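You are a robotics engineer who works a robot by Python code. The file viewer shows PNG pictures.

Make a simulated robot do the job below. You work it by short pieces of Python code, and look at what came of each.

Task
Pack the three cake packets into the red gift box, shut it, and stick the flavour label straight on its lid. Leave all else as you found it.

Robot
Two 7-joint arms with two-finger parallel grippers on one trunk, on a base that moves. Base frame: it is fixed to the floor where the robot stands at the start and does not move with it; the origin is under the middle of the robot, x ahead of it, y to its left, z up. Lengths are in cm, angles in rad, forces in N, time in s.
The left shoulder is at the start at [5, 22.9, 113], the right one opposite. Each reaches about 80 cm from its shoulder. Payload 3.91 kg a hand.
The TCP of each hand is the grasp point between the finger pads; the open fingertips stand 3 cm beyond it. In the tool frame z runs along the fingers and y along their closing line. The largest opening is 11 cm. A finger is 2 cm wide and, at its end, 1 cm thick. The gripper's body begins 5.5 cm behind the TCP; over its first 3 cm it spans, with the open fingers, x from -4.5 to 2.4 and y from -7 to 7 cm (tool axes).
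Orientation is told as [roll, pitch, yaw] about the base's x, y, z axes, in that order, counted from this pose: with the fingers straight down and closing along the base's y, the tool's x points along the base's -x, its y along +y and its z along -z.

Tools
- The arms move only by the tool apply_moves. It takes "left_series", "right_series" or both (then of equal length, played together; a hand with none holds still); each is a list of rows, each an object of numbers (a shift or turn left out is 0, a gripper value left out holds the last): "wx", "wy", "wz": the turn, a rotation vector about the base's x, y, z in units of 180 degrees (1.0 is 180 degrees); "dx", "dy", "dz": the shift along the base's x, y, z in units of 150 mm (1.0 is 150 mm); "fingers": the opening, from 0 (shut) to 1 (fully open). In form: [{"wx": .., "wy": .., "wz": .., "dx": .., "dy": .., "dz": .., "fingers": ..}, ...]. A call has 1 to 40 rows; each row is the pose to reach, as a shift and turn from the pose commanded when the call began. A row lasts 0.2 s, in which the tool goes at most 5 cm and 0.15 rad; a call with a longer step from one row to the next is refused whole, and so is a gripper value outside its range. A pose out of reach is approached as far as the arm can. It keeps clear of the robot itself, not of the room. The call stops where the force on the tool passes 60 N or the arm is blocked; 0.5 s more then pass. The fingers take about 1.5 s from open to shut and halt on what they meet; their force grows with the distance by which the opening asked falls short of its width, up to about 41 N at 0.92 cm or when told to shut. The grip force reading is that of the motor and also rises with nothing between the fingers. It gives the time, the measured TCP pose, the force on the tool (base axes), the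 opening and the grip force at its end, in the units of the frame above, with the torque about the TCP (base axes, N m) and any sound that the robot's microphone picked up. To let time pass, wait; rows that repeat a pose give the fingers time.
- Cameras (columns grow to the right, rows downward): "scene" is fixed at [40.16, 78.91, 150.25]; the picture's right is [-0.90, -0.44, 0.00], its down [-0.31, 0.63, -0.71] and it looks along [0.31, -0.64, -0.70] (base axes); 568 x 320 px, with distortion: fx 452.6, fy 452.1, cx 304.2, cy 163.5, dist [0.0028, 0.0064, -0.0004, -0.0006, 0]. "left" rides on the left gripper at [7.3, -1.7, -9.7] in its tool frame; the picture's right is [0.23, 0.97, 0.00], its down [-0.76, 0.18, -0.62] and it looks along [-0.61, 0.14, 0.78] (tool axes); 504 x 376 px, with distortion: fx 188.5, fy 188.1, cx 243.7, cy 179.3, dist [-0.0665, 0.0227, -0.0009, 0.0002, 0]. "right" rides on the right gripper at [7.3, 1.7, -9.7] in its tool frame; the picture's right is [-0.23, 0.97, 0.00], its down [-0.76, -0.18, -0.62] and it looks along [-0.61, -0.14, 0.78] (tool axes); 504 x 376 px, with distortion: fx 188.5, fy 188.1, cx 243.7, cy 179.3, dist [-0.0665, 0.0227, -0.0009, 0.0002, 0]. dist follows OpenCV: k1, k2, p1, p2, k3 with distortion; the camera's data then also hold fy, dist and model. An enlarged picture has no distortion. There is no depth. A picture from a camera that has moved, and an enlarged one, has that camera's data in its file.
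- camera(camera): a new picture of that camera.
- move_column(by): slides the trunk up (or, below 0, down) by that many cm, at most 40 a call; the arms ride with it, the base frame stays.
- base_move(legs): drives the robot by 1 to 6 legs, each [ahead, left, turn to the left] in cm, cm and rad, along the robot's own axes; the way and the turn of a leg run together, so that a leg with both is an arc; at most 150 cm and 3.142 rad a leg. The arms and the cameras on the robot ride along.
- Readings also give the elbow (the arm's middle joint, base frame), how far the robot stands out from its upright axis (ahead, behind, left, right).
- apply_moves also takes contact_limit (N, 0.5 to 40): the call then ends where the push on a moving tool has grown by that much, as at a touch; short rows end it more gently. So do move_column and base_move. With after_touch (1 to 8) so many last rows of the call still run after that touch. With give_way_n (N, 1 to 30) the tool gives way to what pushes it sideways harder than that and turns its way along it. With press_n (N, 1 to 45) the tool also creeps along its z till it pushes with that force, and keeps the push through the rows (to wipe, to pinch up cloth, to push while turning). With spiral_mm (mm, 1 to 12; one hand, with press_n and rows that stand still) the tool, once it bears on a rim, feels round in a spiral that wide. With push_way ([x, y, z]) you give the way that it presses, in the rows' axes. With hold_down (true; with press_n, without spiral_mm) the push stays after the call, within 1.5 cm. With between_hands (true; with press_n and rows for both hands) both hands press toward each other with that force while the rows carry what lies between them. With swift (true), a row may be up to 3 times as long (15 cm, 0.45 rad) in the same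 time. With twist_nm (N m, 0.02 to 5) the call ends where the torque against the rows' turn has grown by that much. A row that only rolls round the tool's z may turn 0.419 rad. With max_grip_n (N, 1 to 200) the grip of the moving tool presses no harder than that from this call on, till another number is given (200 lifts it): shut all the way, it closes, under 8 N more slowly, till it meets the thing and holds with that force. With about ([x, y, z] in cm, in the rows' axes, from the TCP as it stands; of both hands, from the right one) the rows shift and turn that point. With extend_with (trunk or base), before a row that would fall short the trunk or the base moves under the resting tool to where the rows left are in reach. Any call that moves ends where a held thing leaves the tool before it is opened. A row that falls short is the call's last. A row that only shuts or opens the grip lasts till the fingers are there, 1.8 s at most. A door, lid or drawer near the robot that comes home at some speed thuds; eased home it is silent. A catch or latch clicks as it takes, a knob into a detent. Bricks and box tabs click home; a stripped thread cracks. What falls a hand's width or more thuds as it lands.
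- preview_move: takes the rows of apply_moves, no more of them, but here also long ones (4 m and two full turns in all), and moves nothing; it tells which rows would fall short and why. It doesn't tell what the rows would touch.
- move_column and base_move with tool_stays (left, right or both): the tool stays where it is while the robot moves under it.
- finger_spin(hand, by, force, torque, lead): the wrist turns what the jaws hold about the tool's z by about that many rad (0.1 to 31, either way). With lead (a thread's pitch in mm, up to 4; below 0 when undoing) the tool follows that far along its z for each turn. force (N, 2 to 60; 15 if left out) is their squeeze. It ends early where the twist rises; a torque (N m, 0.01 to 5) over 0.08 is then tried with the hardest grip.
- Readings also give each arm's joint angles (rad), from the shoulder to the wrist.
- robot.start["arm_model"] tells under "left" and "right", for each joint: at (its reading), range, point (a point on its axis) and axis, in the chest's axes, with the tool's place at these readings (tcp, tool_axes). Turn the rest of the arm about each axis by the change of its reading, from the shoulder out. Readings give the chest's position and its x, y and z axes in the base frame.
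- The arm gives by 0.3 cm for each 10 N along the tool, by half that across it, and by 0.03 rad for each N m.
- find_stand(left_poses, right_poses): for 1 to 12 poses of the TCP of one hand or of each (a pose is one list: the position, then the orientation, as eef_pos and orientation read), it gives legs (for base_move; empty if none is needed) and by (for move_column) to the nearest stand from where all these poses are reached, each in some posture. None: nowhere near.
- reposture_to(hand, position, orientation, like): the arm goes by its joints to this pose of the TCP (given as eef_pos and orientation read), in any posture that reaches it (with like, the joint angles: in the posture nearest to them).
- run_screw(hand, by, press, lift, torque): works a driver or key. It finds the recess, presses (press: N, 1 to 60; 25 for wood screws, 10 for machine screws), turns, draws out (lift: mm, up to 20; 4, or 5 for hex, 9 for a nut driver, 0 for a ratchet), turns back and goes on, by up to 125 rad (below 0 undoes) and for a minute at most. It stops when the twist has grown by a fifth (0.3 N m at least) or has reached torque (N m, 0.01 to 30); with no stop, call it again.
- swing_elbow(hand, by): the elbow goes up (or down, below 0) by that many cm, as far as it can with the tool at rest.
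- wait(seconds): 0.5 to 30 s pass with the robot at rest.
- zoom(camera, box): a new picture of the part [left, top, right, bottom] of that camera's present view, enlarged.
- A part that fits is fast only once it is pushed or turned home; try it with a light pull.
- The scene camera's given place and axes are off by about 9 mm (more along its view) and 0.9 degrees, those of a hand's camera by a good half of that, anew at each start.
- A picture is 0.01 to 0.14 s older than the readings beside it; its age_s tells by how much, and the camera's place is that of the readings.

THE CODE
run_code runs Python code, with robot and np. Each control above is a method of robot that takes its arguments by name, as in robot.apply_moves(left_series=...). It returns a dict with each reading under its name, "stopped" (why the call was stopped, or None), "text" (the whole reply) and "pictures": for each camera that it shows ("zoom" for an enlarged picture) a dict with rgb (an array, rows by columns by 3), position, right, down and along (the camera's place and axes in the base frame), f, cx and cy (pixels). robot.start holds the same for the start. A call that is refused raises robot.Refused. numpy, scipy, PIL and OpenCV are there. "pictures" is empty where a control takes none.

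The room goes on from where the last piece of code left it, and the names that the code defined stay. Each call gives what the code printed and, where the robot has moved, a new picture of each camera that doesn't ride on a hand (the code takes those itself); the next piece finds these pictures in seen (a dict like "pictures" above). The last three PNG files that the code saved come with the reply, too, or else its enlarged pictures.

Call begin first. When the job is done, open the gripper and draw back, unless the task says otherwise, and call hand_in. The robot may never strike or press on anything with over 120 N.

Request:
begin()

```text
The code runs in /workdir/runs/start0.
t: 0.0
left_eef_pos: [52.29, 28.85, 106.02]
left_orientation: [0.001, 0.0, 0.0]
left_ft_force: [-0.8, 0.1, 0.4]
left_torque: [0.01, 0.03, -0.01]
left_grip_width: 11.0
left_finger_force: 0.1
left_joint angles: [1.513, 0.754, -1.077, 1.403, 1.445, -2.011, 0.611]
left_elbow: [28.73, 42.55, 112.69]
right_eef_pos: [40.86, -8.25, 100.45]
right_orientation: [0.001, 0.0, 0.001]
right_ft_force: [0.5, 0.4, 0.4]
right_torque: [-0.02, 0.02, 0.0]
right_grip_width: 11.0
right_finger_force: 0.1
right_joint angles: [1.756, 0.538, -1.578, 1.88, -1.393, 1.607, -1.798]
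right_elbow: [32.23, -37.38, 118.03]
trunk travel left (down, up): [-35.0, 15.3]
robot x, y, heading: [0.08, -0.32, 0.001]
stands out: [57.1, 29.5, 50.0, 42.6]
chest position: [-0.05, 0.01, 112.98]
chest axes: [[1.0, 0.0, 0.0], [0.0, 1.0, 0.0], [0.0, 0.0, 1.0]]
at 0 s; pictures: scene
```

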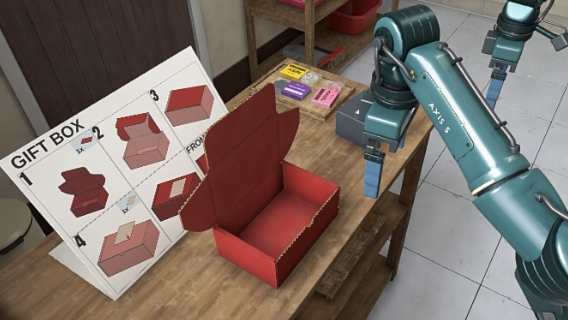

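```python
from PIL import Image
import numpy as np, cv2
def save(p,name,s=1):
    im=Image.fromarray(p['rgb'])
    if s!=1: im=im.resize((int(im.width*s),int(im.height*s)),Image.LANCZOS)
    im.save(name)
print(robot.start.keys())
print(robot.start['arm_model'])
z=robot.zoom(camera='scene',box=[0,40,240,310]); save(z['pictures']['zoom'],'z1.png')
print({k:v for k,v in z['pictures']['zoom'].items() if k!='rgb'}, z['pictures']['zoom']['rgb'].shape)
z=robot.zoom(camera='scene',box=[250,40,410,160]); save(z['pictures']['zoom'],'z2.png')
z=robot.zoom(camera='scene',box=[160,70,360,300]); save(z['pictures']['zoom'],'z3.png')
```

```text
dict_keys(['stopped', 'text', 't', 'left_eef_pos', 'left_orientation', 'left_ft_force', 'left_torque', 'left_grip_width', 'left_finger_force', 'left_joint angles', 'left_elbow', 'right_eef_pos', 'right_orientation', 'right_ft_force', 'right_torque', 'right_grip_width', 'right_finger_force', 'right_joint angles', 'right_elbow', 'trunk travel left (down, up)', 'robot x, y, heading', 'stands out', 'chest position', 'chest axes', 'pictures', 'arm_model'])
{'left': {'at': [1.51372, 0.75416, -1.07757, 1.40342, 1.44461, -2.0101, 0.61087], 'range': [[-1.15192, 2.96706], [-0.40143, 2.56563], [-2.56563, 2.56563], [0.03491, 2.51327], [-2.86234, 2.86234], [-2.00713, 2.00713], [-3.00197, 3.00197]], 'point': [[5.0, 16.46, 0.0], [5.0, 22.9, 0.0], [11.77, 29.27, -0.39], [28.82, 42.84, -0.41], [37.16, 39.42, 3.44], [52.29, 28.84, 12.12], [52.29, 28.84, 6.62]], 'axis': [[0.0, -1.0, 0.0], [0.057, 0.0, 0.9984], [-0.7276, -0.6847, 0.0416], [0.2735, -0.3451, -0.8978], [-0.7415, 0.5189, -0.4253], [-0.5734, -0.8193, 0.0002], [0.0001, 0.0002, 1.0]], 'slides': [False, False, False, False, False, False, False], 'tcp': [52.28, 28.84, -6.88], 'tool_axes': [[-1.0, -0.0003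, 0.0001], [-0.0003, 1.0, -0.0002], [-0.0001, -0.0002, -1.0]]}, 'right': {'at': [1.7565, 0.53739, -1.57725, 1.8792, -1.39207, 1.60675, -1.79699], 'range': [[-1.15192, 2.96706], [-0.40143, 2.56563], [-2.56563, 2.56563], [0.03491, 2.51327], [-2.86234, 2.86234], [-2.00713, 2.00713], [-3.00197, 3.00197]], 'point': [[5.0, -16.46, 0.0], [5.0, -22.9, 0.0], [12.85, -27.66, 1.47], [32.18, -37.05, 5.09], [36.25, -28.16, 5.79], [40.83, -8.29, 6.53], [40.83, -8.29, 1.03]], 'axis': [[0.0, -1.0, 0.0], [0.1846, 0.0, -0.9828], [0.8443, -0.5119, 0.1586], [-0.1814, 0.0055, 0.9834], [0.2243, 0.9739, 0.0359], [-0.9745, 0.2245, -0.0003], [0.0003, -0.0001, -1.0]], 'slides': [False, False, False, False, False, False, False], 'tcp': [40.83, -8.29, -12.47], 'tool_axes': [[-1.0, 0.0002, -0.0003], [0.0002, 1.0, -0.0001], [0.0003, -0.0001, -1.0]]}}
{'position': array([ 40.16,  78.91, 150.25]), 'right': array([-0.8996, -0.4367,  0.    ]), 'down': array([-0.3057,  0.6297, -0.7141]), 'along': array([ 0.3118, -0.6425, -0.7   ]), 'f': 534.6, 'cx': 360.1, 'cy': 145.8, 'age_s': 0.027} (319, 568, 3)
at 0 s; pictures: z1.png, z2.png, z3.png
```

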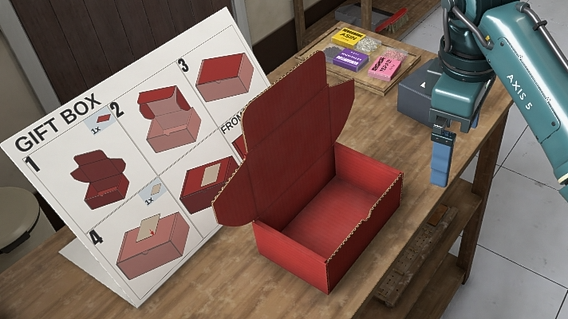

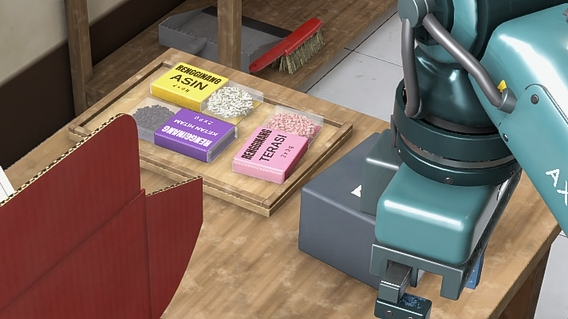

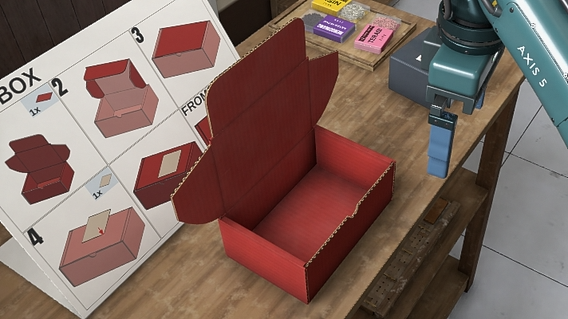

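```python
l=robot.camera(camera='left'); r=robot.camera(camera='right')
save(l['pictures']['left'],'l.png',2); save(r['pictures']['right'],'r.png',2)
print({k:v for k,v in l['pictures']['left'].items() if k!='rgb'})
print({k:v for k,v in r['pictures']['right'].items() if k!='rgb'})
print(l['text'])
print({k:v for k,v in robot.start['pictures']['scene'].items() if k!='rgb'})
```

```text
{'position': array([ 45.05,  27.01, 115.74]), 'right': array([-2.278e-01,  9.737e-01,  3.000e-04]), 'down': array([0.7613, 0.1779, 0.6235]), 'along': array([ 0.6071,  0.1423, -0.7818]), 'f': 188.5, 'cx': 243.7, 'cy': 179.3, 'fy': 188.1, 'dist': array([-0.0665,  0.0227, -0.0009,  0.0002,  0.    ]), 'model': 'radial', 'age_s': 0.026}
{'position': array([ 33.46,  -6.54, 110.19]), 'right': array([2.273e-01, 9.738e-01, 4.000e-04]), 'down': array([ 0.7632, -0.1785,  0.621 ]), 'along': array([ 0.6049, -0.1409, -0.7838]), 'f': 188.5, 'cx': 243.7, 'cy': 179.3, 'fy': 188.1, 'dist': array([-0.0665,  0.0227, -0.0009,  0.0002,  0.    ]), 'model': 'radial', 'age_s': 0.024}
taken
{'position': array([ 40.16,  78.91, 150.25]), 'right': array([-0.8996, -0.4367,  0.    ]), 'down': array([-0.3057,  0.6297, -0.7141]), 'along': array([ 0.3118, -0.6425, -0.7   ]), 'f': 452.6, 'cx': 304.2, 'cy': 163.5, 'fy': 452.1, 'dist': array([ 0.0028,  0.0064, -0.0004, -0.0006,  0.    ]), 'model': 'radial', 'age_s': 0.027}
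at 0 s; pictures: l.png, r.png
```

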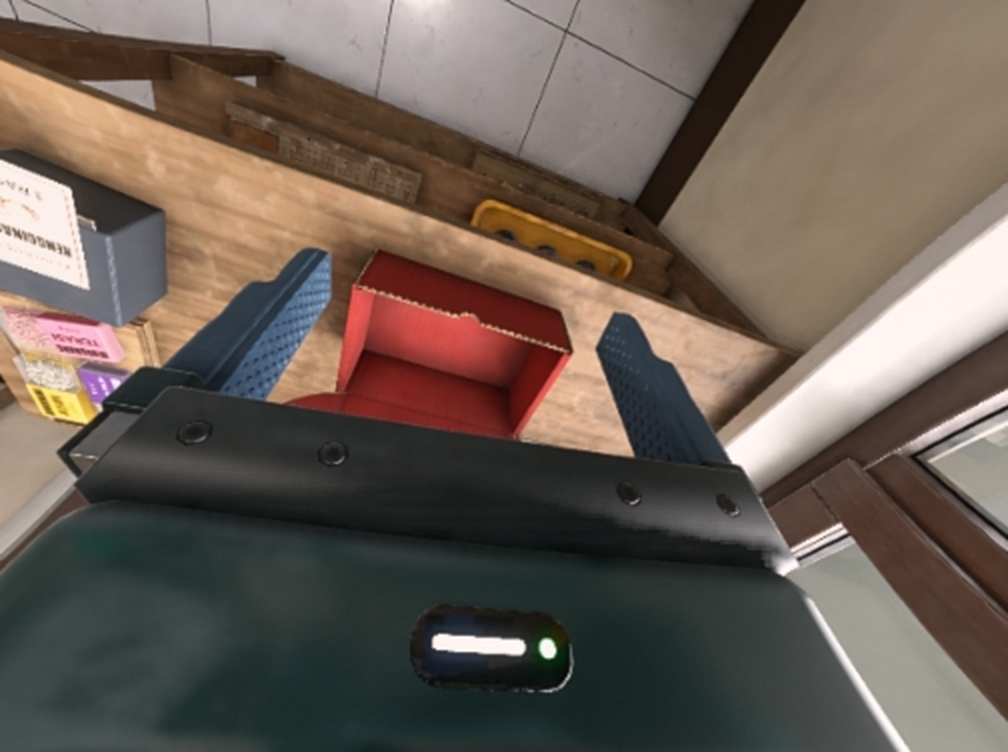

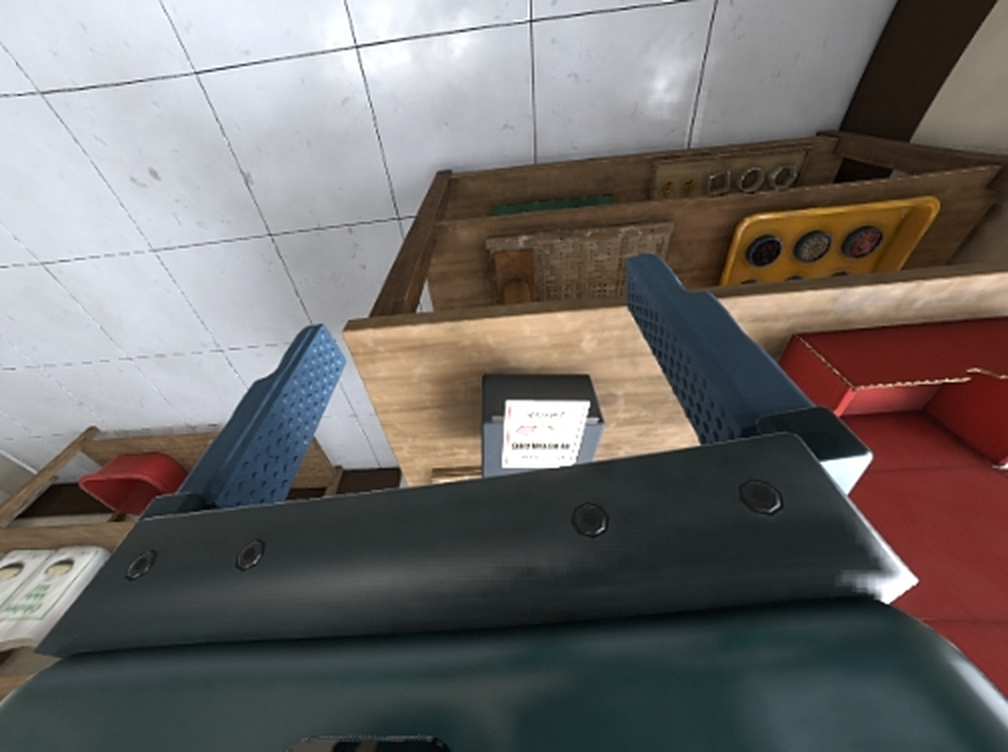

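```python
def zm(cam,box,name,s=1):
    z=robot.zoom(camera=cam,box=box); p=z['pictures']['zoom']; save(p,name,s); return p
p=zm('scene',[0,110,160,230],'z1.png',2)
p=zm('scene',[100,60,240,180],'z2.png',2)
p=zm('scene',[80,160,240,290],'z3.png',2)
```

```text
at 0 s; pictures: z1.png, z2.png, z3.png
```

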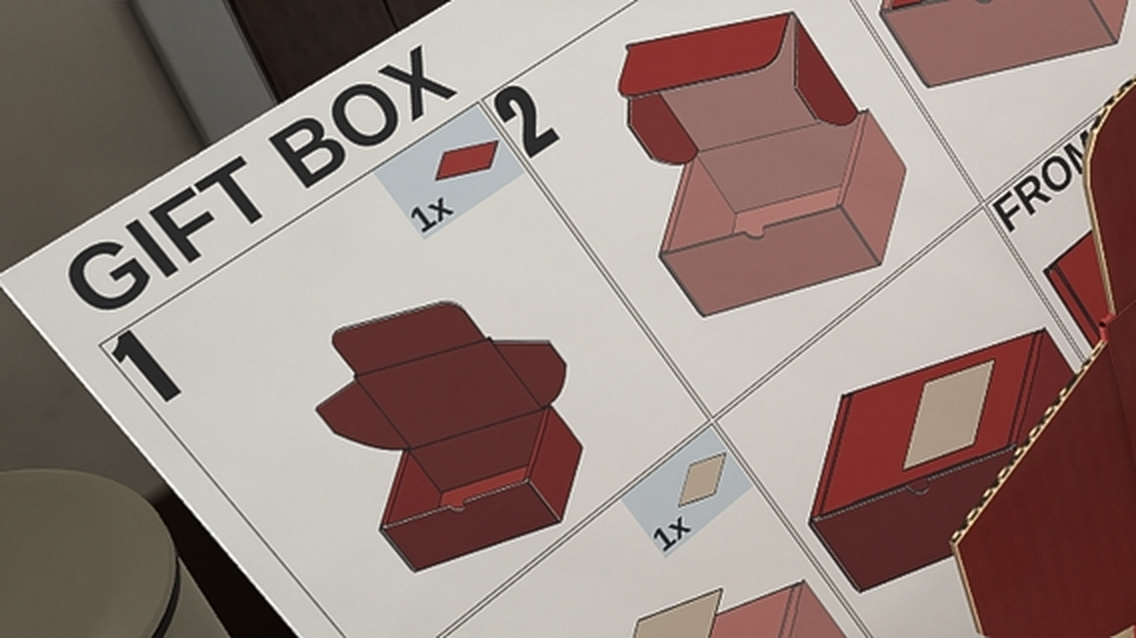

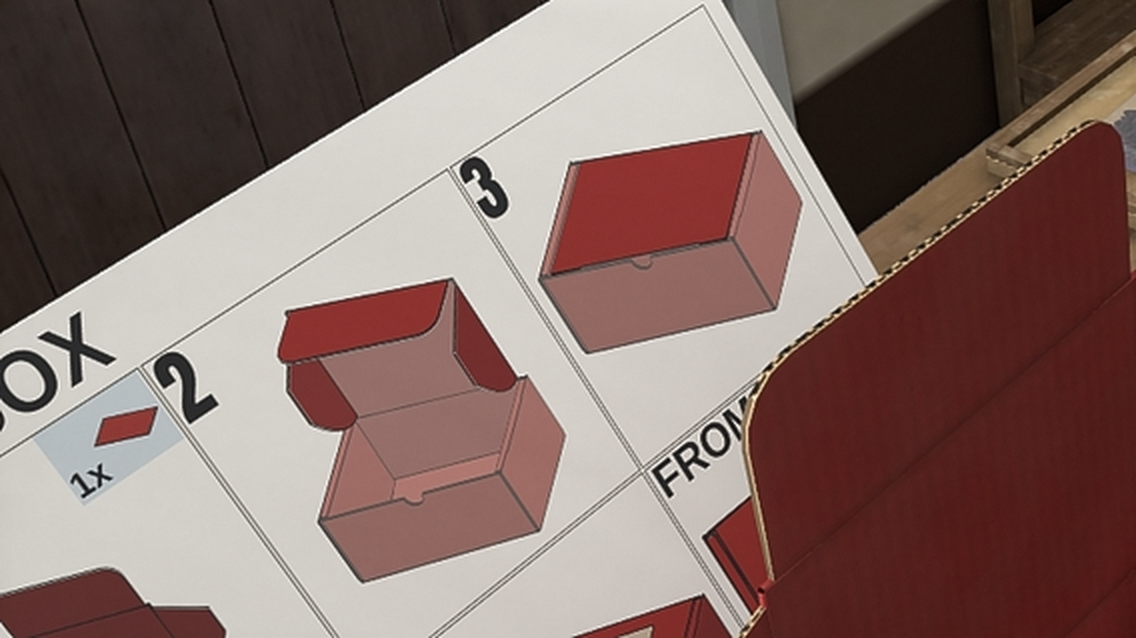

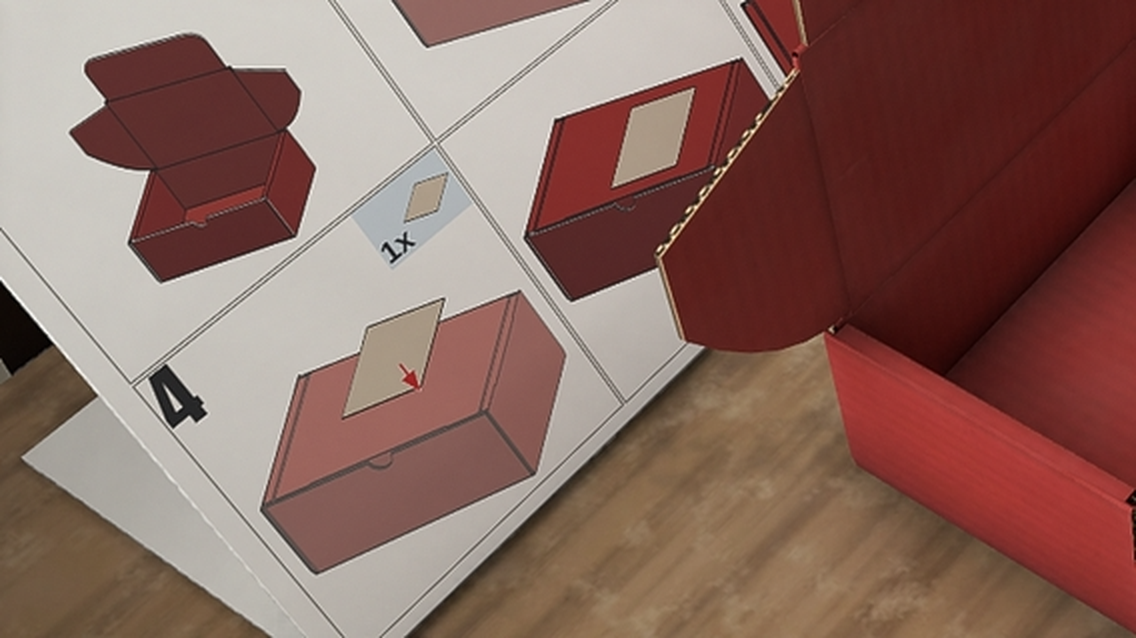

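```python
from scipy.spatial.transform import Rotation as Rot
np.set_printoptions(precision=2,suppress=True,linewidth=150)
R0=np.diag([-1.,1,-1])
def ori2R(o): return Rot.from_euler('xyz',o).as_matrix()@R0
def R2ori(R): return Rot.from_matrix(R@R0.T).as_euler('xyz')
def ray(p,u,v):
    fy=p.get('fy',p['f'])
    if 'dist' in p and p['dist'] is not None:
        K=np.array([[p['f'],0,p['cx']],[0,fy,p['cy']],[0,0,1.]])
        x,y=cv2.undistortPointsIter(np.array([[[u,v]]],float),K,np.array(p['dist'],float),None,None,(3,50,1e-9))[0,0]
    else: x=(u-p['cx'])/p['f']; y=(v-p['cy'])/fy
    d=x*np.array(p['right'])+y*np.array(p['down'])+np.array(p['along'])
    return np.array(p['position'],float),d/np.linalg.norm(d)
def proj(p,X):
    X=np.atleast_2d(np.array(X,float))-p['position']
    x=X@p['right']/(X@p['along']); y=X@p['down']/(X@p['along'])
    if 'dist' in p and p['dist'] is not None:
        k1,k2,p1,p2,k3=p['dist']; r2=x*x+y*y; f=1+k1*r2+k2*r2*r2+k3*r2**3
        x,y=x*f+2*p1*x*y+p2*(r2+2*x*x), y*f+p1*(r2+2*y*y)+2*p2*x*y
    return np.stack([p['f']*x+p['cx'],p.get('fy',p['f'])*y+p['cy']],1)
def tri(*obs):
    A=np.zeros((3,3));b=np.zeros(3);rs=[]
    for p,u,v in obs:
        o,d=ray(p,u,v);M=np.eye(3)-np.outer(d,d);A+=M;b+=M@o;rs.append((o,M))
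    X=np.linalg.solve(A,b)
    return X,np.array([np.linalg.norm(M@(X-o)) for o,M in rs])
def onz(p,u,v,z):
    o,d=ray(p,u,v); return o+d*(z-o[2])/d[2]
S0=robot.start['pictures']['scene']; L0=l['pictures']['left']; Rr0=r['pictures']['right']
print('FL top',tri((S0,277,261),(L0,571/2,351/2)))
print('FL bot',tri((S0,277,289),(L0,562/2,311/2)))
print('FR top',tri((S0,340,186),(L0,353/2,287/2),(Rr0,852/2,386/2)))
print('FR bot',tri((S0,338,211),(L0,378/2,251/2),(Rr0,795/2,334/2)))
print('BL top',tri((S0,213,229),(L0,519/2,437/2)))
print('disp',tri((L0,118/2,325/2),(S0,336,111)))
print('label',tri((L0,72/2,189/2),(Rr0,590/2,401/2)), tri((L0,89/2,288/2),(Rr0,574/2,464/2)))
```

```text
FL top (array([64.72, 41.12, 84.43]), array([1.43, 1.43]))
FL bot (array([64.97, 41.67, 75.81]), array([1.51, 1.51]))
FR top (array([61.66, 20.22, 85.97]), array([2.21, 1.53, 0.79]))
FR bot (array([61.75, 20.32, 77.84]), array([1.99, 1.38, 0.71]))
BL top (array([78.52, 39.78, 84.58]), array([1.65, 1.65]))
disp (array([70.8 , -1.6 , 85.89]), array([1.75, 1.75]))
label (array([59.37, -2.91, 85.64]), array([0.02, 0.02])) (array([68.54, -5.17, 85.81]), array([0.04, 0.04]))
at 0 s; pictures: none, as the robot has not moved
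```

```python
ST={'last':robot.start}
CMD={h:[np.array(robot.start[h+'_eef_pos'],float),ori2R(robot.start[h+'_orientation'])] for h in('left','right')}
def upd(r):
    ST['last']=r; return r
def meas(h,r=None):
    r=r or ST['last']; return np.array(r[h+'_eef_pos'],float),ori2R(r[h+'_orientation'])
def sync(h=None):
    for k in([h] if h else('left','right')): CMD[k]=list(meas(k))
def rep(r,hs=('left','right')):
    s='t=%s stopped=%s'%(r.get('t'),r.get('stopped'))
    for h in hs:
        s+='\n %s pos=%s ori=%s F=%s T=%s w=%s gf=%s elbow=%s'%(h,r[h+'_eef_pos'],r[h+'_orientation'],r[h+'_ft_force'],r[h+'_torque'],r[h+'_grip_width'],r[h+'_finger_force'],r[h+'_elbow'])
    ex=[ln for ln in r['text'].split('\n') if not any(ln.startswith(k) for k in('t:','left_','right_','trunk travel','robot x','stands out','chest'))]
    print(s, '\n  '+' | '.join(ex) if ex else '')
def mkrow(h,p,R,f=None):
    p0,Rc=CMD[h]; d=(np.array(p,float)-p0)/15; w=Rot.from_matrix(R@Rc.T).as_rotvec()/np.pi
    row=dict(dx=float(d[0]),dy=float(d[1]),dz=float(d[2]),wx=float(w[0]),wy=float(w[1]),wz=float(w[2]))
    if f is not None: row['fingers']=float(f)
    return row
def interp(a,b,n):
    w=Rot.from_matrix(b[1]@a[1].T).as_rotvec()
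    return [(a[0]+(b[0]-a[0])*i/n,Rot.from_rotvec(w*i/n).as_matrix()@a[1]) for i in range(1,n+1)]
def nsteps(a,b,st,ast):
    return max(1,int(np.ceil(max(np.linalg.norm(b[0]-a[0])/st,Rot.from_matrix(b[1]@a[1].T).magnitude()/ast))))
def play(paths,f=None,quiet=False,**kw):
    # paths: {hand:[(p,R),...]} equal length
    n=len(next(iter(paths.values()))); f=f or {}
    for i in range(0,n,40):
        args={h+'_series':[mkrow(h,p,R,f.get(h)) for p,R in P[i:i+40]] for h,P in paths.items()}
        r=upd(robot.apply_moves(**args,**kw))
        bad=r['stopped'] is not None
        for h,P in paths.items():
            tp,tR=P[i:i+40][-1]; mp,mR=meas(h)
            if bad or np.linalg.norm(mp-tp)>0.8 or Rot.from_matrix(mR@tR.T).magnitude()>0.06 or 'press_n' in kw or 'give_way_n' in kw:
                if not bad: print('  !',h,'off target by',mp-tp,Rot.from_matrix(mR@tR.T).magnitude())
                CMD[h]=[mp,mR]
            else: CMD[h]=[np.array(tp,float),tR]
        if bad: break
    if not quiet or bad: rep(r,list(paths))
    return r
def topose(h,w,prev):
    p,R=w
    p=prev[0] if p is None else np.array(p,float)
    R=prev[1] if R is None else (np.array(R) if np.shape(R)==(3,3) else ori2R(R))
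    return (p,R)
def path(h,wps,st=3.5,ast=0.12):
    cur=tuple(CMD[h]);P=[]
    for w in wps:
        w=topose(h,w,cur);P+=interp(cur,w,nsteps(cur,w,st,ast));cur=w
    return P
def go(h,p=None,R=None,f=None,st=3.5,ast=0.12,hold=0,**kw):
    P=path(h,[(p,R)],st,ast);P+=[P[-1]]*hold
    return play({h:P},{h:f},**kw)
def gos(h,wps,f=None,st=3.5,ast=0.12,hold=0,**kw):
    P=path(h,wps,st,ast);P+=[P[-1]]*hold
    return play({h:P},{h:f},**kw)
def go2(L,Rr,fl=None,fr=None,st=3.5,ast=0.12,hold=0,**kw):
    a={h:tuple(CMD[h]) for h in CMD}; b={'left':topose('left',L,a['left']),'right':topose('right',Rr,a['right'])}
    n=max(nsteps(a[h],b[h],st,ast) for h in a)
    return play({h:interp(a[h],b[h],n)+[b[h]]*hold for h in a},{'left':fl,'right':fr},**kw)
def rel(h,d,**kw): return go(h,CMD[h][0]+np.array(d,float),**kw)
def grip(h,f,**kw): return play({h:[tuple(CMD[h])]},{h:f},**kw)
def prev(h,wps):
    cur=tuple(CMD[h]);rows=[]
    for w in wps:
        cur=topose(h,w,cur);rows.append(mkrow(h,*cur))
    print(robot.preview_move(**{h+'_series':rows})['text'])
def cam(c,name=None,s=2):
    p=robot.camera(camera=c)['pictures'][c]
    if name: save(p,name,s)
    return p
go2(([55,31,116],[0,-0.25,0]),([55,-8,112],[0,-0.1,0]))
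L1=cam('left','l.png');R1=cam('right','r.png')
```

```text
t=1.7 stopped=None
 left pos=[55.02, 30.97, 116.19] ori=[-0.004, -0.251, -0.001] F=[-0.2, 0.2, -0.8] T=[-0.04, 0.01, 0.01] w=11.0 gf=0.0 elbow=[27.18, 43.36, 119.55]
 right pos=[55.04, -7.95, 112.18] ori=[-0.001, -0.097, 0.0] F=[0.5, -0.2, -0.1] T=[-0.02, 0.03, -0.02] w=11.0 gf=0.1 elbow=[33.82, -29.49, 122.81] 
  left joints allow a turn about the tool's z of: [3.491, -2.443] | right joints allow a turn about the tool's z of: [5.585, -0.698]
at 2 s; pictures: scene, l.png, r.png
```

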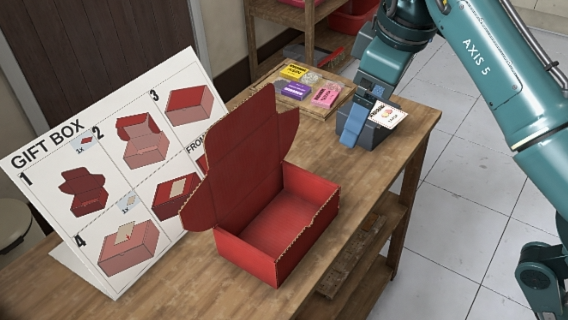

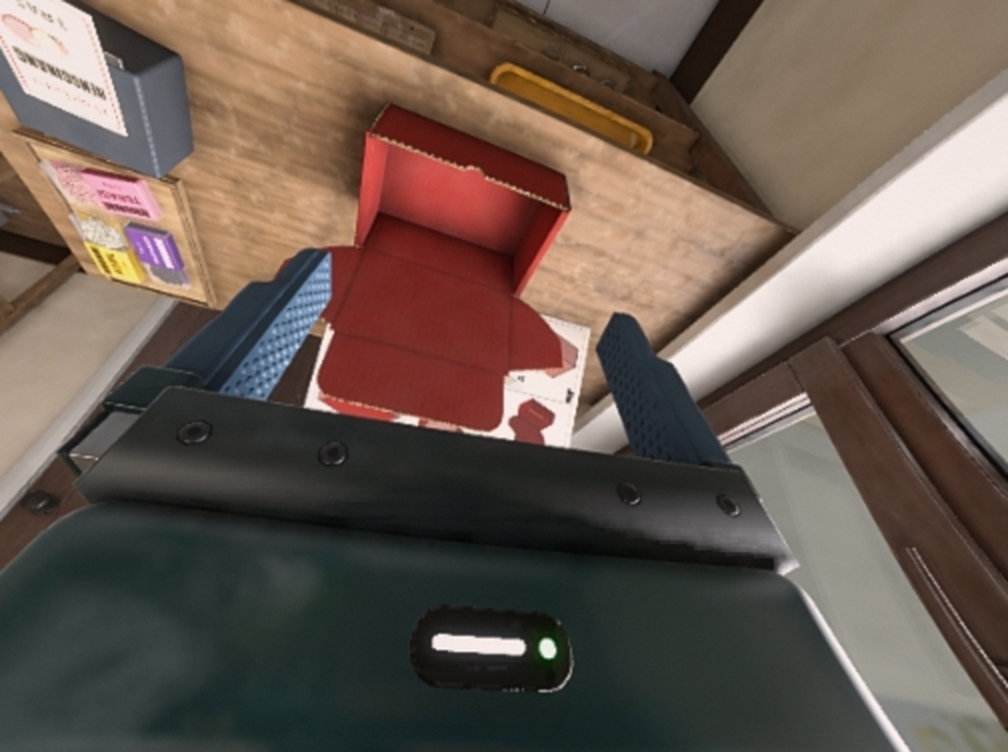

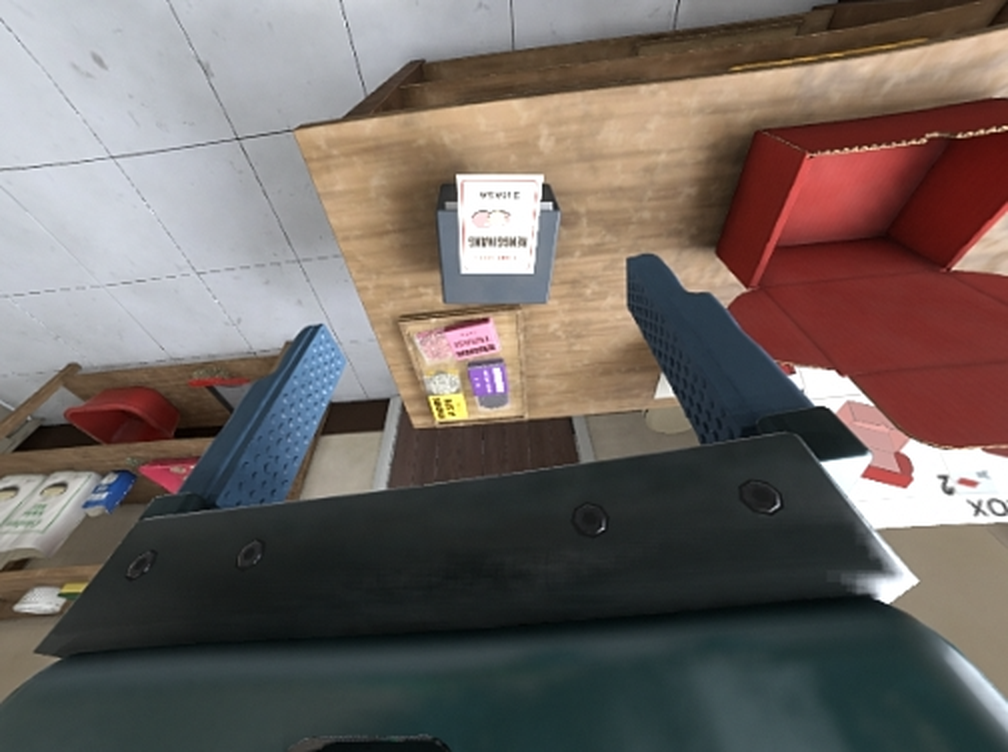

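```python
Lz1=zm('left',[130,40,310,225],'z1.png',2)
Rz1=zm('right',[185,75,305,220],'z2.png',2)
Rz2=zm('right',[340,40,504,270],'z3.png',2)
for p in (Lz1,Rz1,Rz2): print(p['rgb'].shape,p['f'],p['cx'],p['cy'],p.keys())
```

```text
(376, 504, 3) 368.3 300.9 284.4 dict_keys(['position', 'right', 'down', 'along', 'f', 'cx', 'cy', 'age_s', 'rgb'])
(376, 504, 3) 478.7 248.5 271.5 dict_keys(['position', 'right', 'down', 'along', 'f', 'cx', 'cy', 'age_s', 'rgb'])
(376, 504, 3) 293.3 65.6 227.3 dict_keys(['position', 'right', 'down', 'along', 'f', 'cx', 'cy', 'age_s', 'rgb'])
at 2 s; pictures: z1.png, z2.png, z3.png
```

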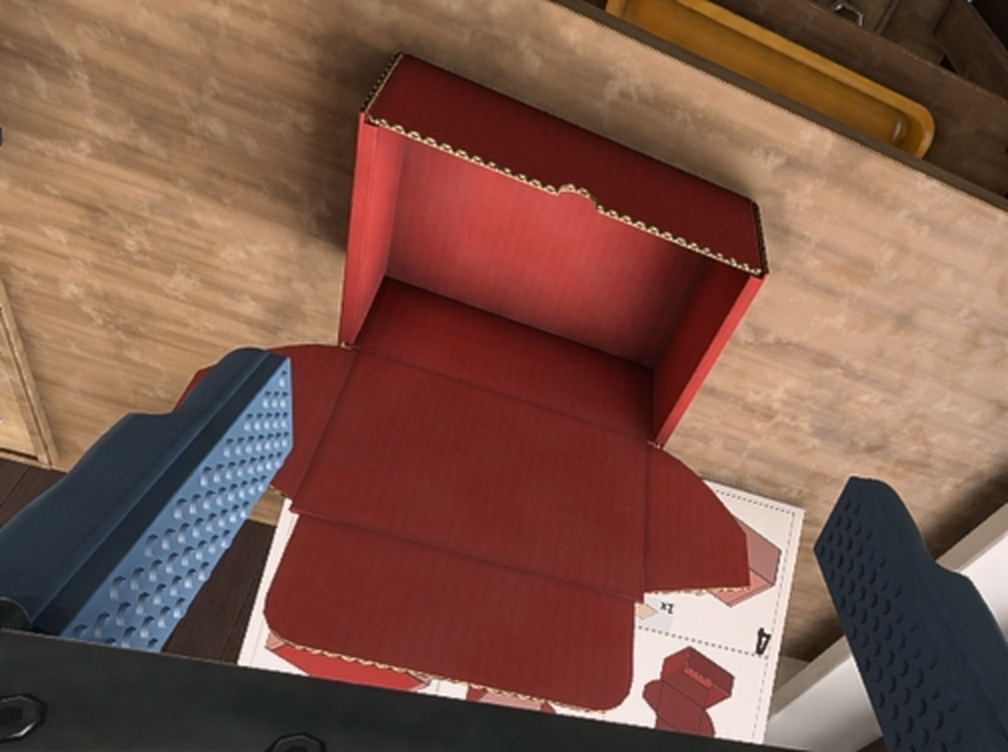

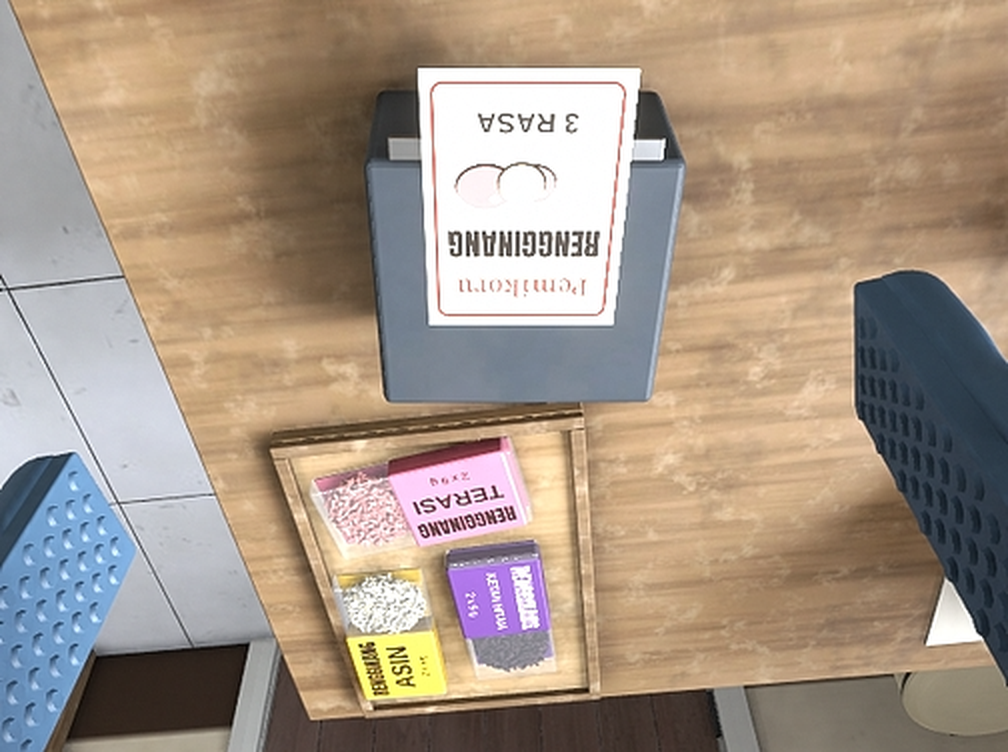

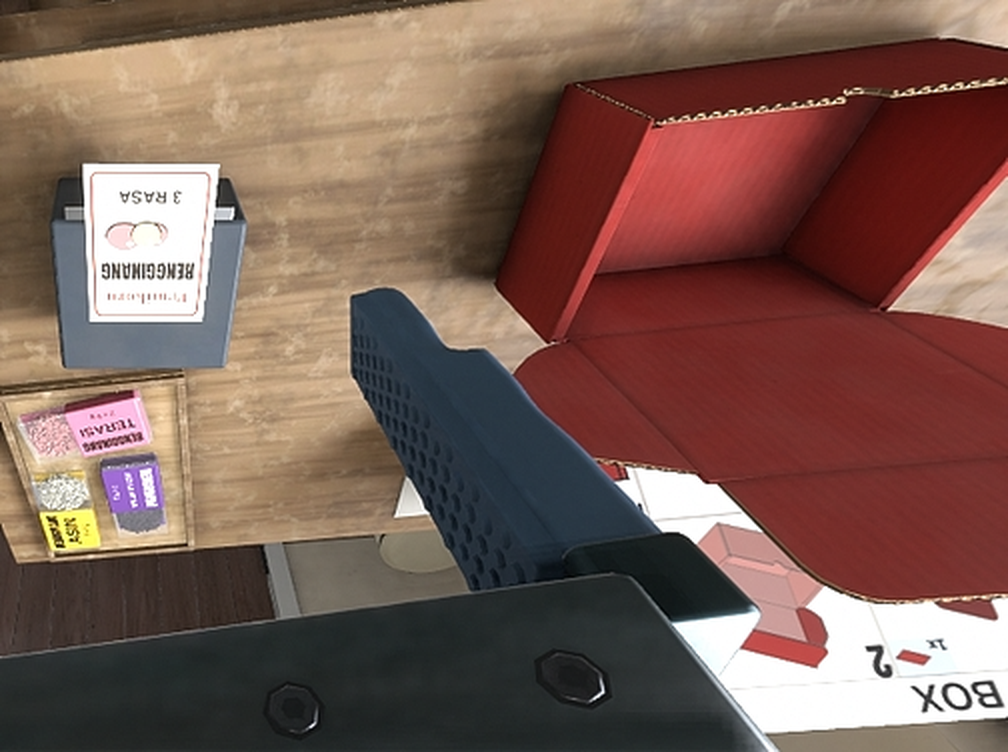

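```python
def o2(p,U,V,s=2): return (p,(U+0.5)/s-0.5,(V+0.5)/s-0.5)
def T(name,*obs):
    X,e=tri(*[o2(*o) for o in obs]); print(name,X,e); return X
T('FRtop',(Lz1,363,116),(Rz2,652,122))
T('FRbot',(Lz1,402,53),(Rz2,569,84))
T('FLbot',(Lz1,755,201),(Rz2,947,38))
T('BRtop',(Lz1,340,345),(Rz2,553,343))
T('BLtop in',(Lz1,655,443),(Rz2,880,310))
T('BL floor',(Lz1,655,369),(Rz2,784,255))
T('lid R top',(Lz1,291,511),(Rz2,705,481))
T('notchR',(Lz1,558,192),(Rz2,843,101))
T('notchL',(Lz1,597,208),(Rz2,893,96))
T('label FL',(Rz1,641,69),(L0,72,189))
T('label BL',(Rz1,613,324),(L0,89,288),(L1,126,135))
T('label FR',(Rz1,418,68),(Rr0,505,400))
T('tray far left',(Rz1,601,699),(L1,216,306))
T('tray near left',(Rz1,583,412),(L1,181,181))
```

```text
FRtop [62.07 19.44 87.07] [0.12 0.12]
FRbot [62.   19.46 79.12] [0.15 0.15]
FLbot [64.13 39.94 80.43] [0.12 0.12]
BRtop [75.43 17.71 87.33] [0.07 0.07]
BLtop in [77.33 37.78 87.94] [0.1 0.1]
BL floor [77.14 37.63 80.41] [0.03 0.03]
lid R top [ 75.75  18.78 100.24] [0.15 0.15]
notchR [63.21 28.83 87.19] [0.08 0.08]
notchL [63.34 30.84 87.57] [0.06 0.06]
label FL [59.34 -3.08 85.44] [0.07 0.07]
label BL [68.78 -5.54 85.7 ] [0.2  0.14 0.12]
label FR [ 57.35 -10.58  85.69] [0.07 0.07]
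tray far left [101.54 -10.48  80.06] [0.56 0.56]
tray near left [77.94 -7.72 78.84] [0.31 0.31]
at 2 s; pictures: none, as the robot has not moved
```

```python
VIEWS=[]
def snap(c,box=None):
    if box is None: box=[110,0,390,209]
    p=robot.zoom(camera=c,box=box)['pictures']['zoom']; p=dict(p); p['cam']=c; VIEWS.append(p); return p
def snap2():
    snap('left');snap('right')
snap2()
poses=[(([57,25,114],[0,-0.15,-0.6]),([57,-12,108],[0,-0.1,0.6])),
       (([57,33,110],[-0.35,-0.2,-0.3]),([55,-2,110],[0.4,-0.1,0.3])),
       (([52,22,104],[0.3,-0.3,0.0]),([56,-14,102],[-0.3,-0.2,0.1])),
       (([58,27,112],[0.0,0.15,0.5]),([60,-6,106],[0.0,0.2,-0.5])),
       (([55,28,118],[-0.2,-0.45,-0.1]),([55,-5,116],[0.2,-0.45,0.2])),
       (([52,24,102],[-0.1,-0.1,-0.9]),([52,-10,102],[0.1,-0.1,0.9])),
       (([54,30,108],[0,0,0]),([54,-8,106],[0,0,0]))]
for a,b in poses:
    r=go2(a,b,quiet=True,hold=1); snap2()
    print(r['stopped'],r['left_eef_pos'],r['right_eef_pos'])
W=np.vstack([np.hstack([v['rgb'] for v in VIEWS[i:i+4]]) for i in range(0,16,4)])
Image.fromarray(W).save('m.png')
```

```text
None [57.03, 24.89, 114.15] [56.86, -11.95, 108.04]
None [57.0, 32.96, 110.16] [55.07, -2.07, 110.05]
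None [52.14, 21.89, 104.18] [55.9, -14.1, 102.03]
None [57.89, 26.96, 112.01] [59.85, -6.02, 106.12]
None [54.84, 27.97, 118.03] [55.08, -5.11, 116.03]
  ! right off target by [0.24 0.45 1.51] 0.07328905364099897
None [51.85, 23.83, 102.16] [52.24, -9.55, 103.51]
None [53.98, 30.0, 107.88] [53.92, -7.99, 105.85]
at 16 s; pictures: scene
```

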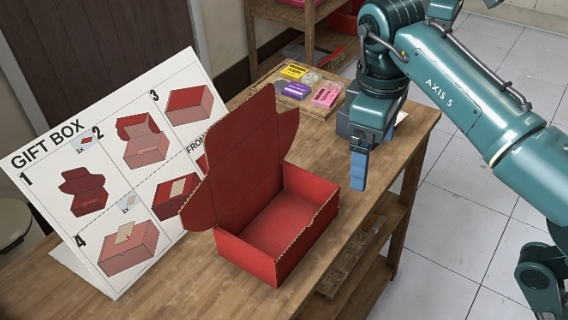

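View /workdir/runs/start0/m.png

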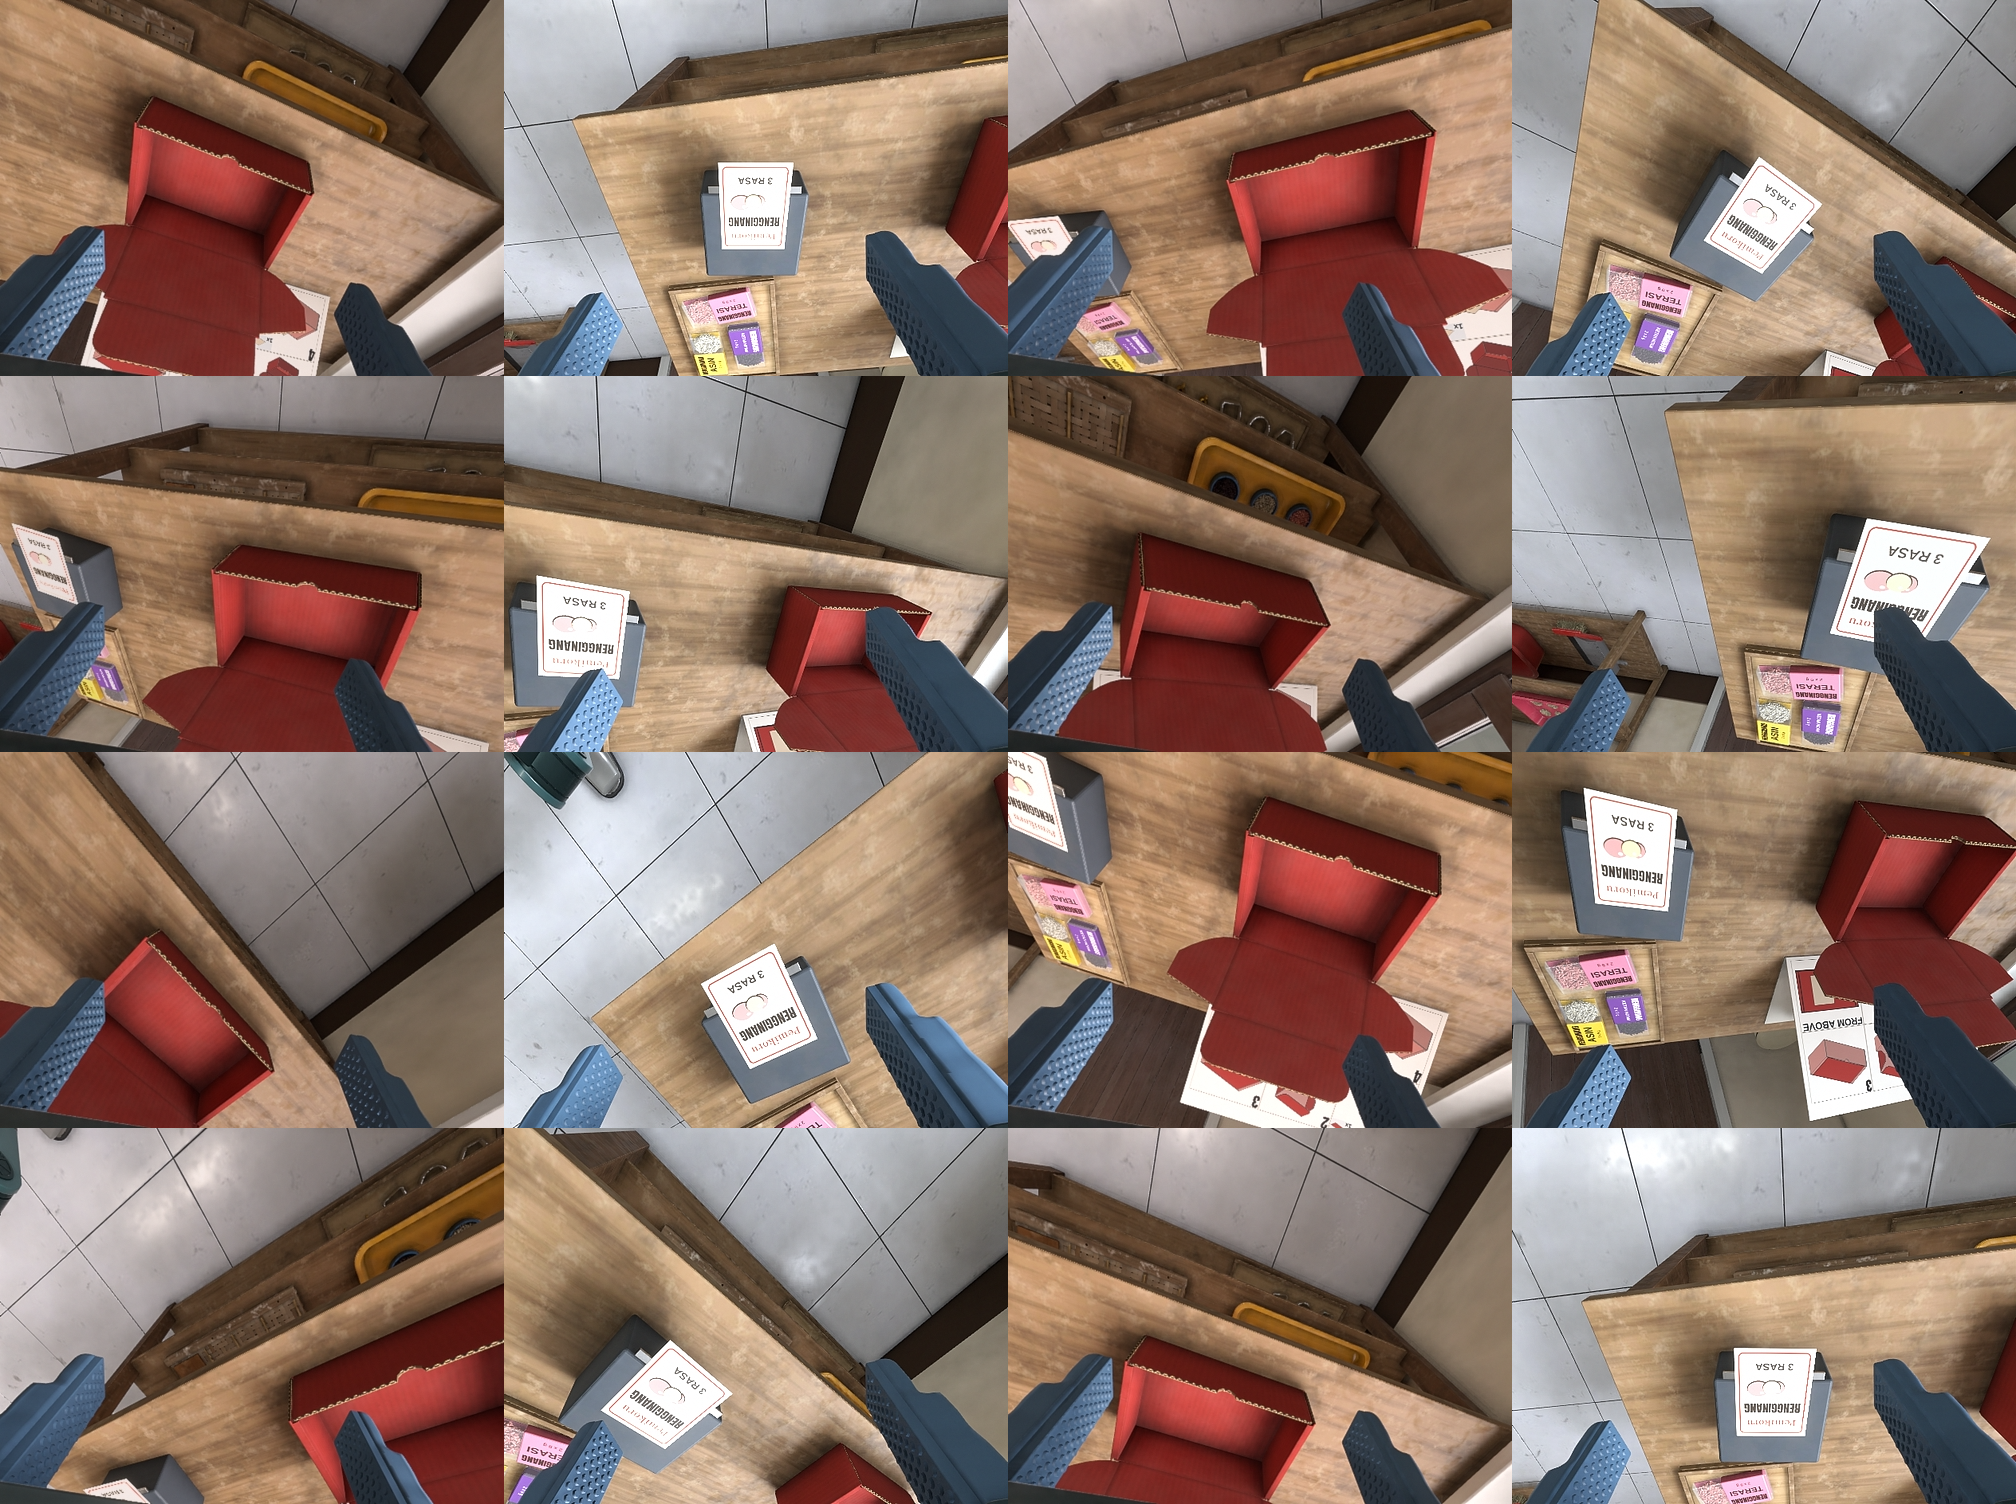

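```python
import time
from scipy.optimize import least_squares
SV=[]
for box in ([140,130,440,320],[230,50,450,174],[60,180,340,320]):
    p=dict(robot.zoom(camera='scene',box=box)['pictures']['zoom']);p['cam']='scene';SV.append(p)
def rays(p,uv):
    uv=np.asarray(uv,float).reshape(-1,2)
    if p.get('dist') is not None:
        K=np.array([[p['f'],0,p['cx']],[0,p['fy'],p['cy']],[0,0,1.]])
        n=cv2.undistortPointsIter(uv[:,None],K,np.array(p['dist'],float),None,None,(3,50,1e-9))[:,0]
    else: n=(uv-[p['cx'],p['cy']])/p['f']
    return np.c_[n,np.ones(len(n))]
def axes(p):
    M=np.stack([p['right'],p['down'],p['along']],1).astype(float);u,_,v=np.linalg.svd(M);return u@v
def ortho(p,z,x0=45,x1=110,y0=-30,y1=75,s=8):
    xs=np.arange(x1,x0,-1/s);ys=np.arange(y1,y0,-1/s)
    X,Y=np.meshgrid(xs,ys,indexing='ij');P=np.stack([X,Y,np.full_like(X,z)],-1).reshape(-1,3)
    uv=proj(p,P).astype(np.float32);uv[(P-p['position'])@p['along']<1]=-10
    uv=uv.reshape(len(xs),len(ys),2)
    return cv2.remap(p['rgb'],uv[...,0],uv[...,1],cv2.INTER_CUBIC),uv
sift=cv2.SIFT_create(contrastThreshold=0.012)
clahe=cv2.createCLAHE(2.0,(8,8))
def fmask(p):
    hsv=cv2.cvtColor(p['rgb'],cv2.COLOR_RGB2HSV)
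    m=((hsv[...,0]>85)&(hsv[...,0]<115)&(hsv[...,1]>90)).astype(np.uint8)
    m=cv2.dilate(cv2.morphologyEx(m,cv2.MORPH_OPEN,np.ones((3,3))),np.ones((13,13)))
    m[:4]=1;m[-4:]=1;m[:,:4]=1;m[:,-4:]=1
    return (1-m)*255
def feats(p):
    m=fmask(p);o,uv=ortho(p,79.5)
    mo=cv2.remap(m,uv[...,0],uv[...,1],cv2.INTER_NEAREST)
    k,d=sift.detectAndCompute(clahe.apply(cv2.cvtColor(o,cv2.COLOR_RGB2GRAY)),mo)
    pts=np.array([q.pt for q in k]);W=np.c_[110-pts[:,1]/8,75-pts[:,0]/8,np.full(len(pts),79.5)]
    return proj(p,W),d,W
t=time.time()
ALL=VIEWS+SV
FE=[feats(p) for p in ALL]
print([len(f[0]) for f in FE],time.time()-t)
bf=cv2.BFMatcher()
def raydist(oa,da,ob,db):
    n=np.cross(da,db);nn=np.linalg.norm(n,axis=1);e=((ob-oa)*n).sum(1)/nn
    ta=(np.cross(ob-oa,db)*n).sum(1)/nn**2; tb=(np.cross(ob-oa,da)*n).sum(1)/nn**2
    return e,ta,tb
M=[]
for i in range(len(ALL)):
    for j in range(i+1,len(ALL)):
        if ALL[i]['cam']=='scene' and ALL[j]['cam']=='scene':continue
        ms=[a for a,b in bf.knnMatch(FE[i][1],FE[j][1],k=2) if a.distance<0.72*b.distance]
        if len(ms)<4:continue
        a=np.array([m.queryIdx for m in ms]);b=np.array([m.trainIdx for m in ms])
        na=rays(ALL[i],FE[i][0][a]);nb=rays(ALL[j],FE[j][0][b])
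        da=na@axes(ALL[i]).T;db=nb@axes(ALL[j]).T
        e,ta,tb=raydist(ALL[i]['position'],da,ALL[j]['position'],db)
        ok=(abs(e)<(4 if ALL[j]['cam']=='scene' else 1.5))&(ta>10)&(tb>10)&(np.linalg.norm(FE[i][2][a]-FE[j][2][b],axis=1)<10)
        if ok.sum()>=4: M.append((i,j,na[ok],nb[ok]))
print(len(M),sum(len(m[2]) for m in M),time.time()-t)
from collections import Counter
c=Counter()
for i,j,a,b in M:c[ALL[i]['cam'],ALL[j]['cam']]+=len(a)
print(c)
```

```text
[3384, 3023, 3649, 2626, 3246, 3371, 2255, 1496, 1642, 1286, 3798, 4078, 1439, 1659, 1919, 1758, 2145, 1561, 912] 9.175825119018555
159 29290 46.56585621833801
Counter({('right', 'right'): 9434, ('left', 'left'): 8905, ('left', 'right'): 4360, ('right', 'left'): 2942, ('left', 'scene'): 2235, ('right', 'scene'): 1414})
at 16 s; pictures: 041_zoom.png, 042_zoom.png, 043_zoom.png
```

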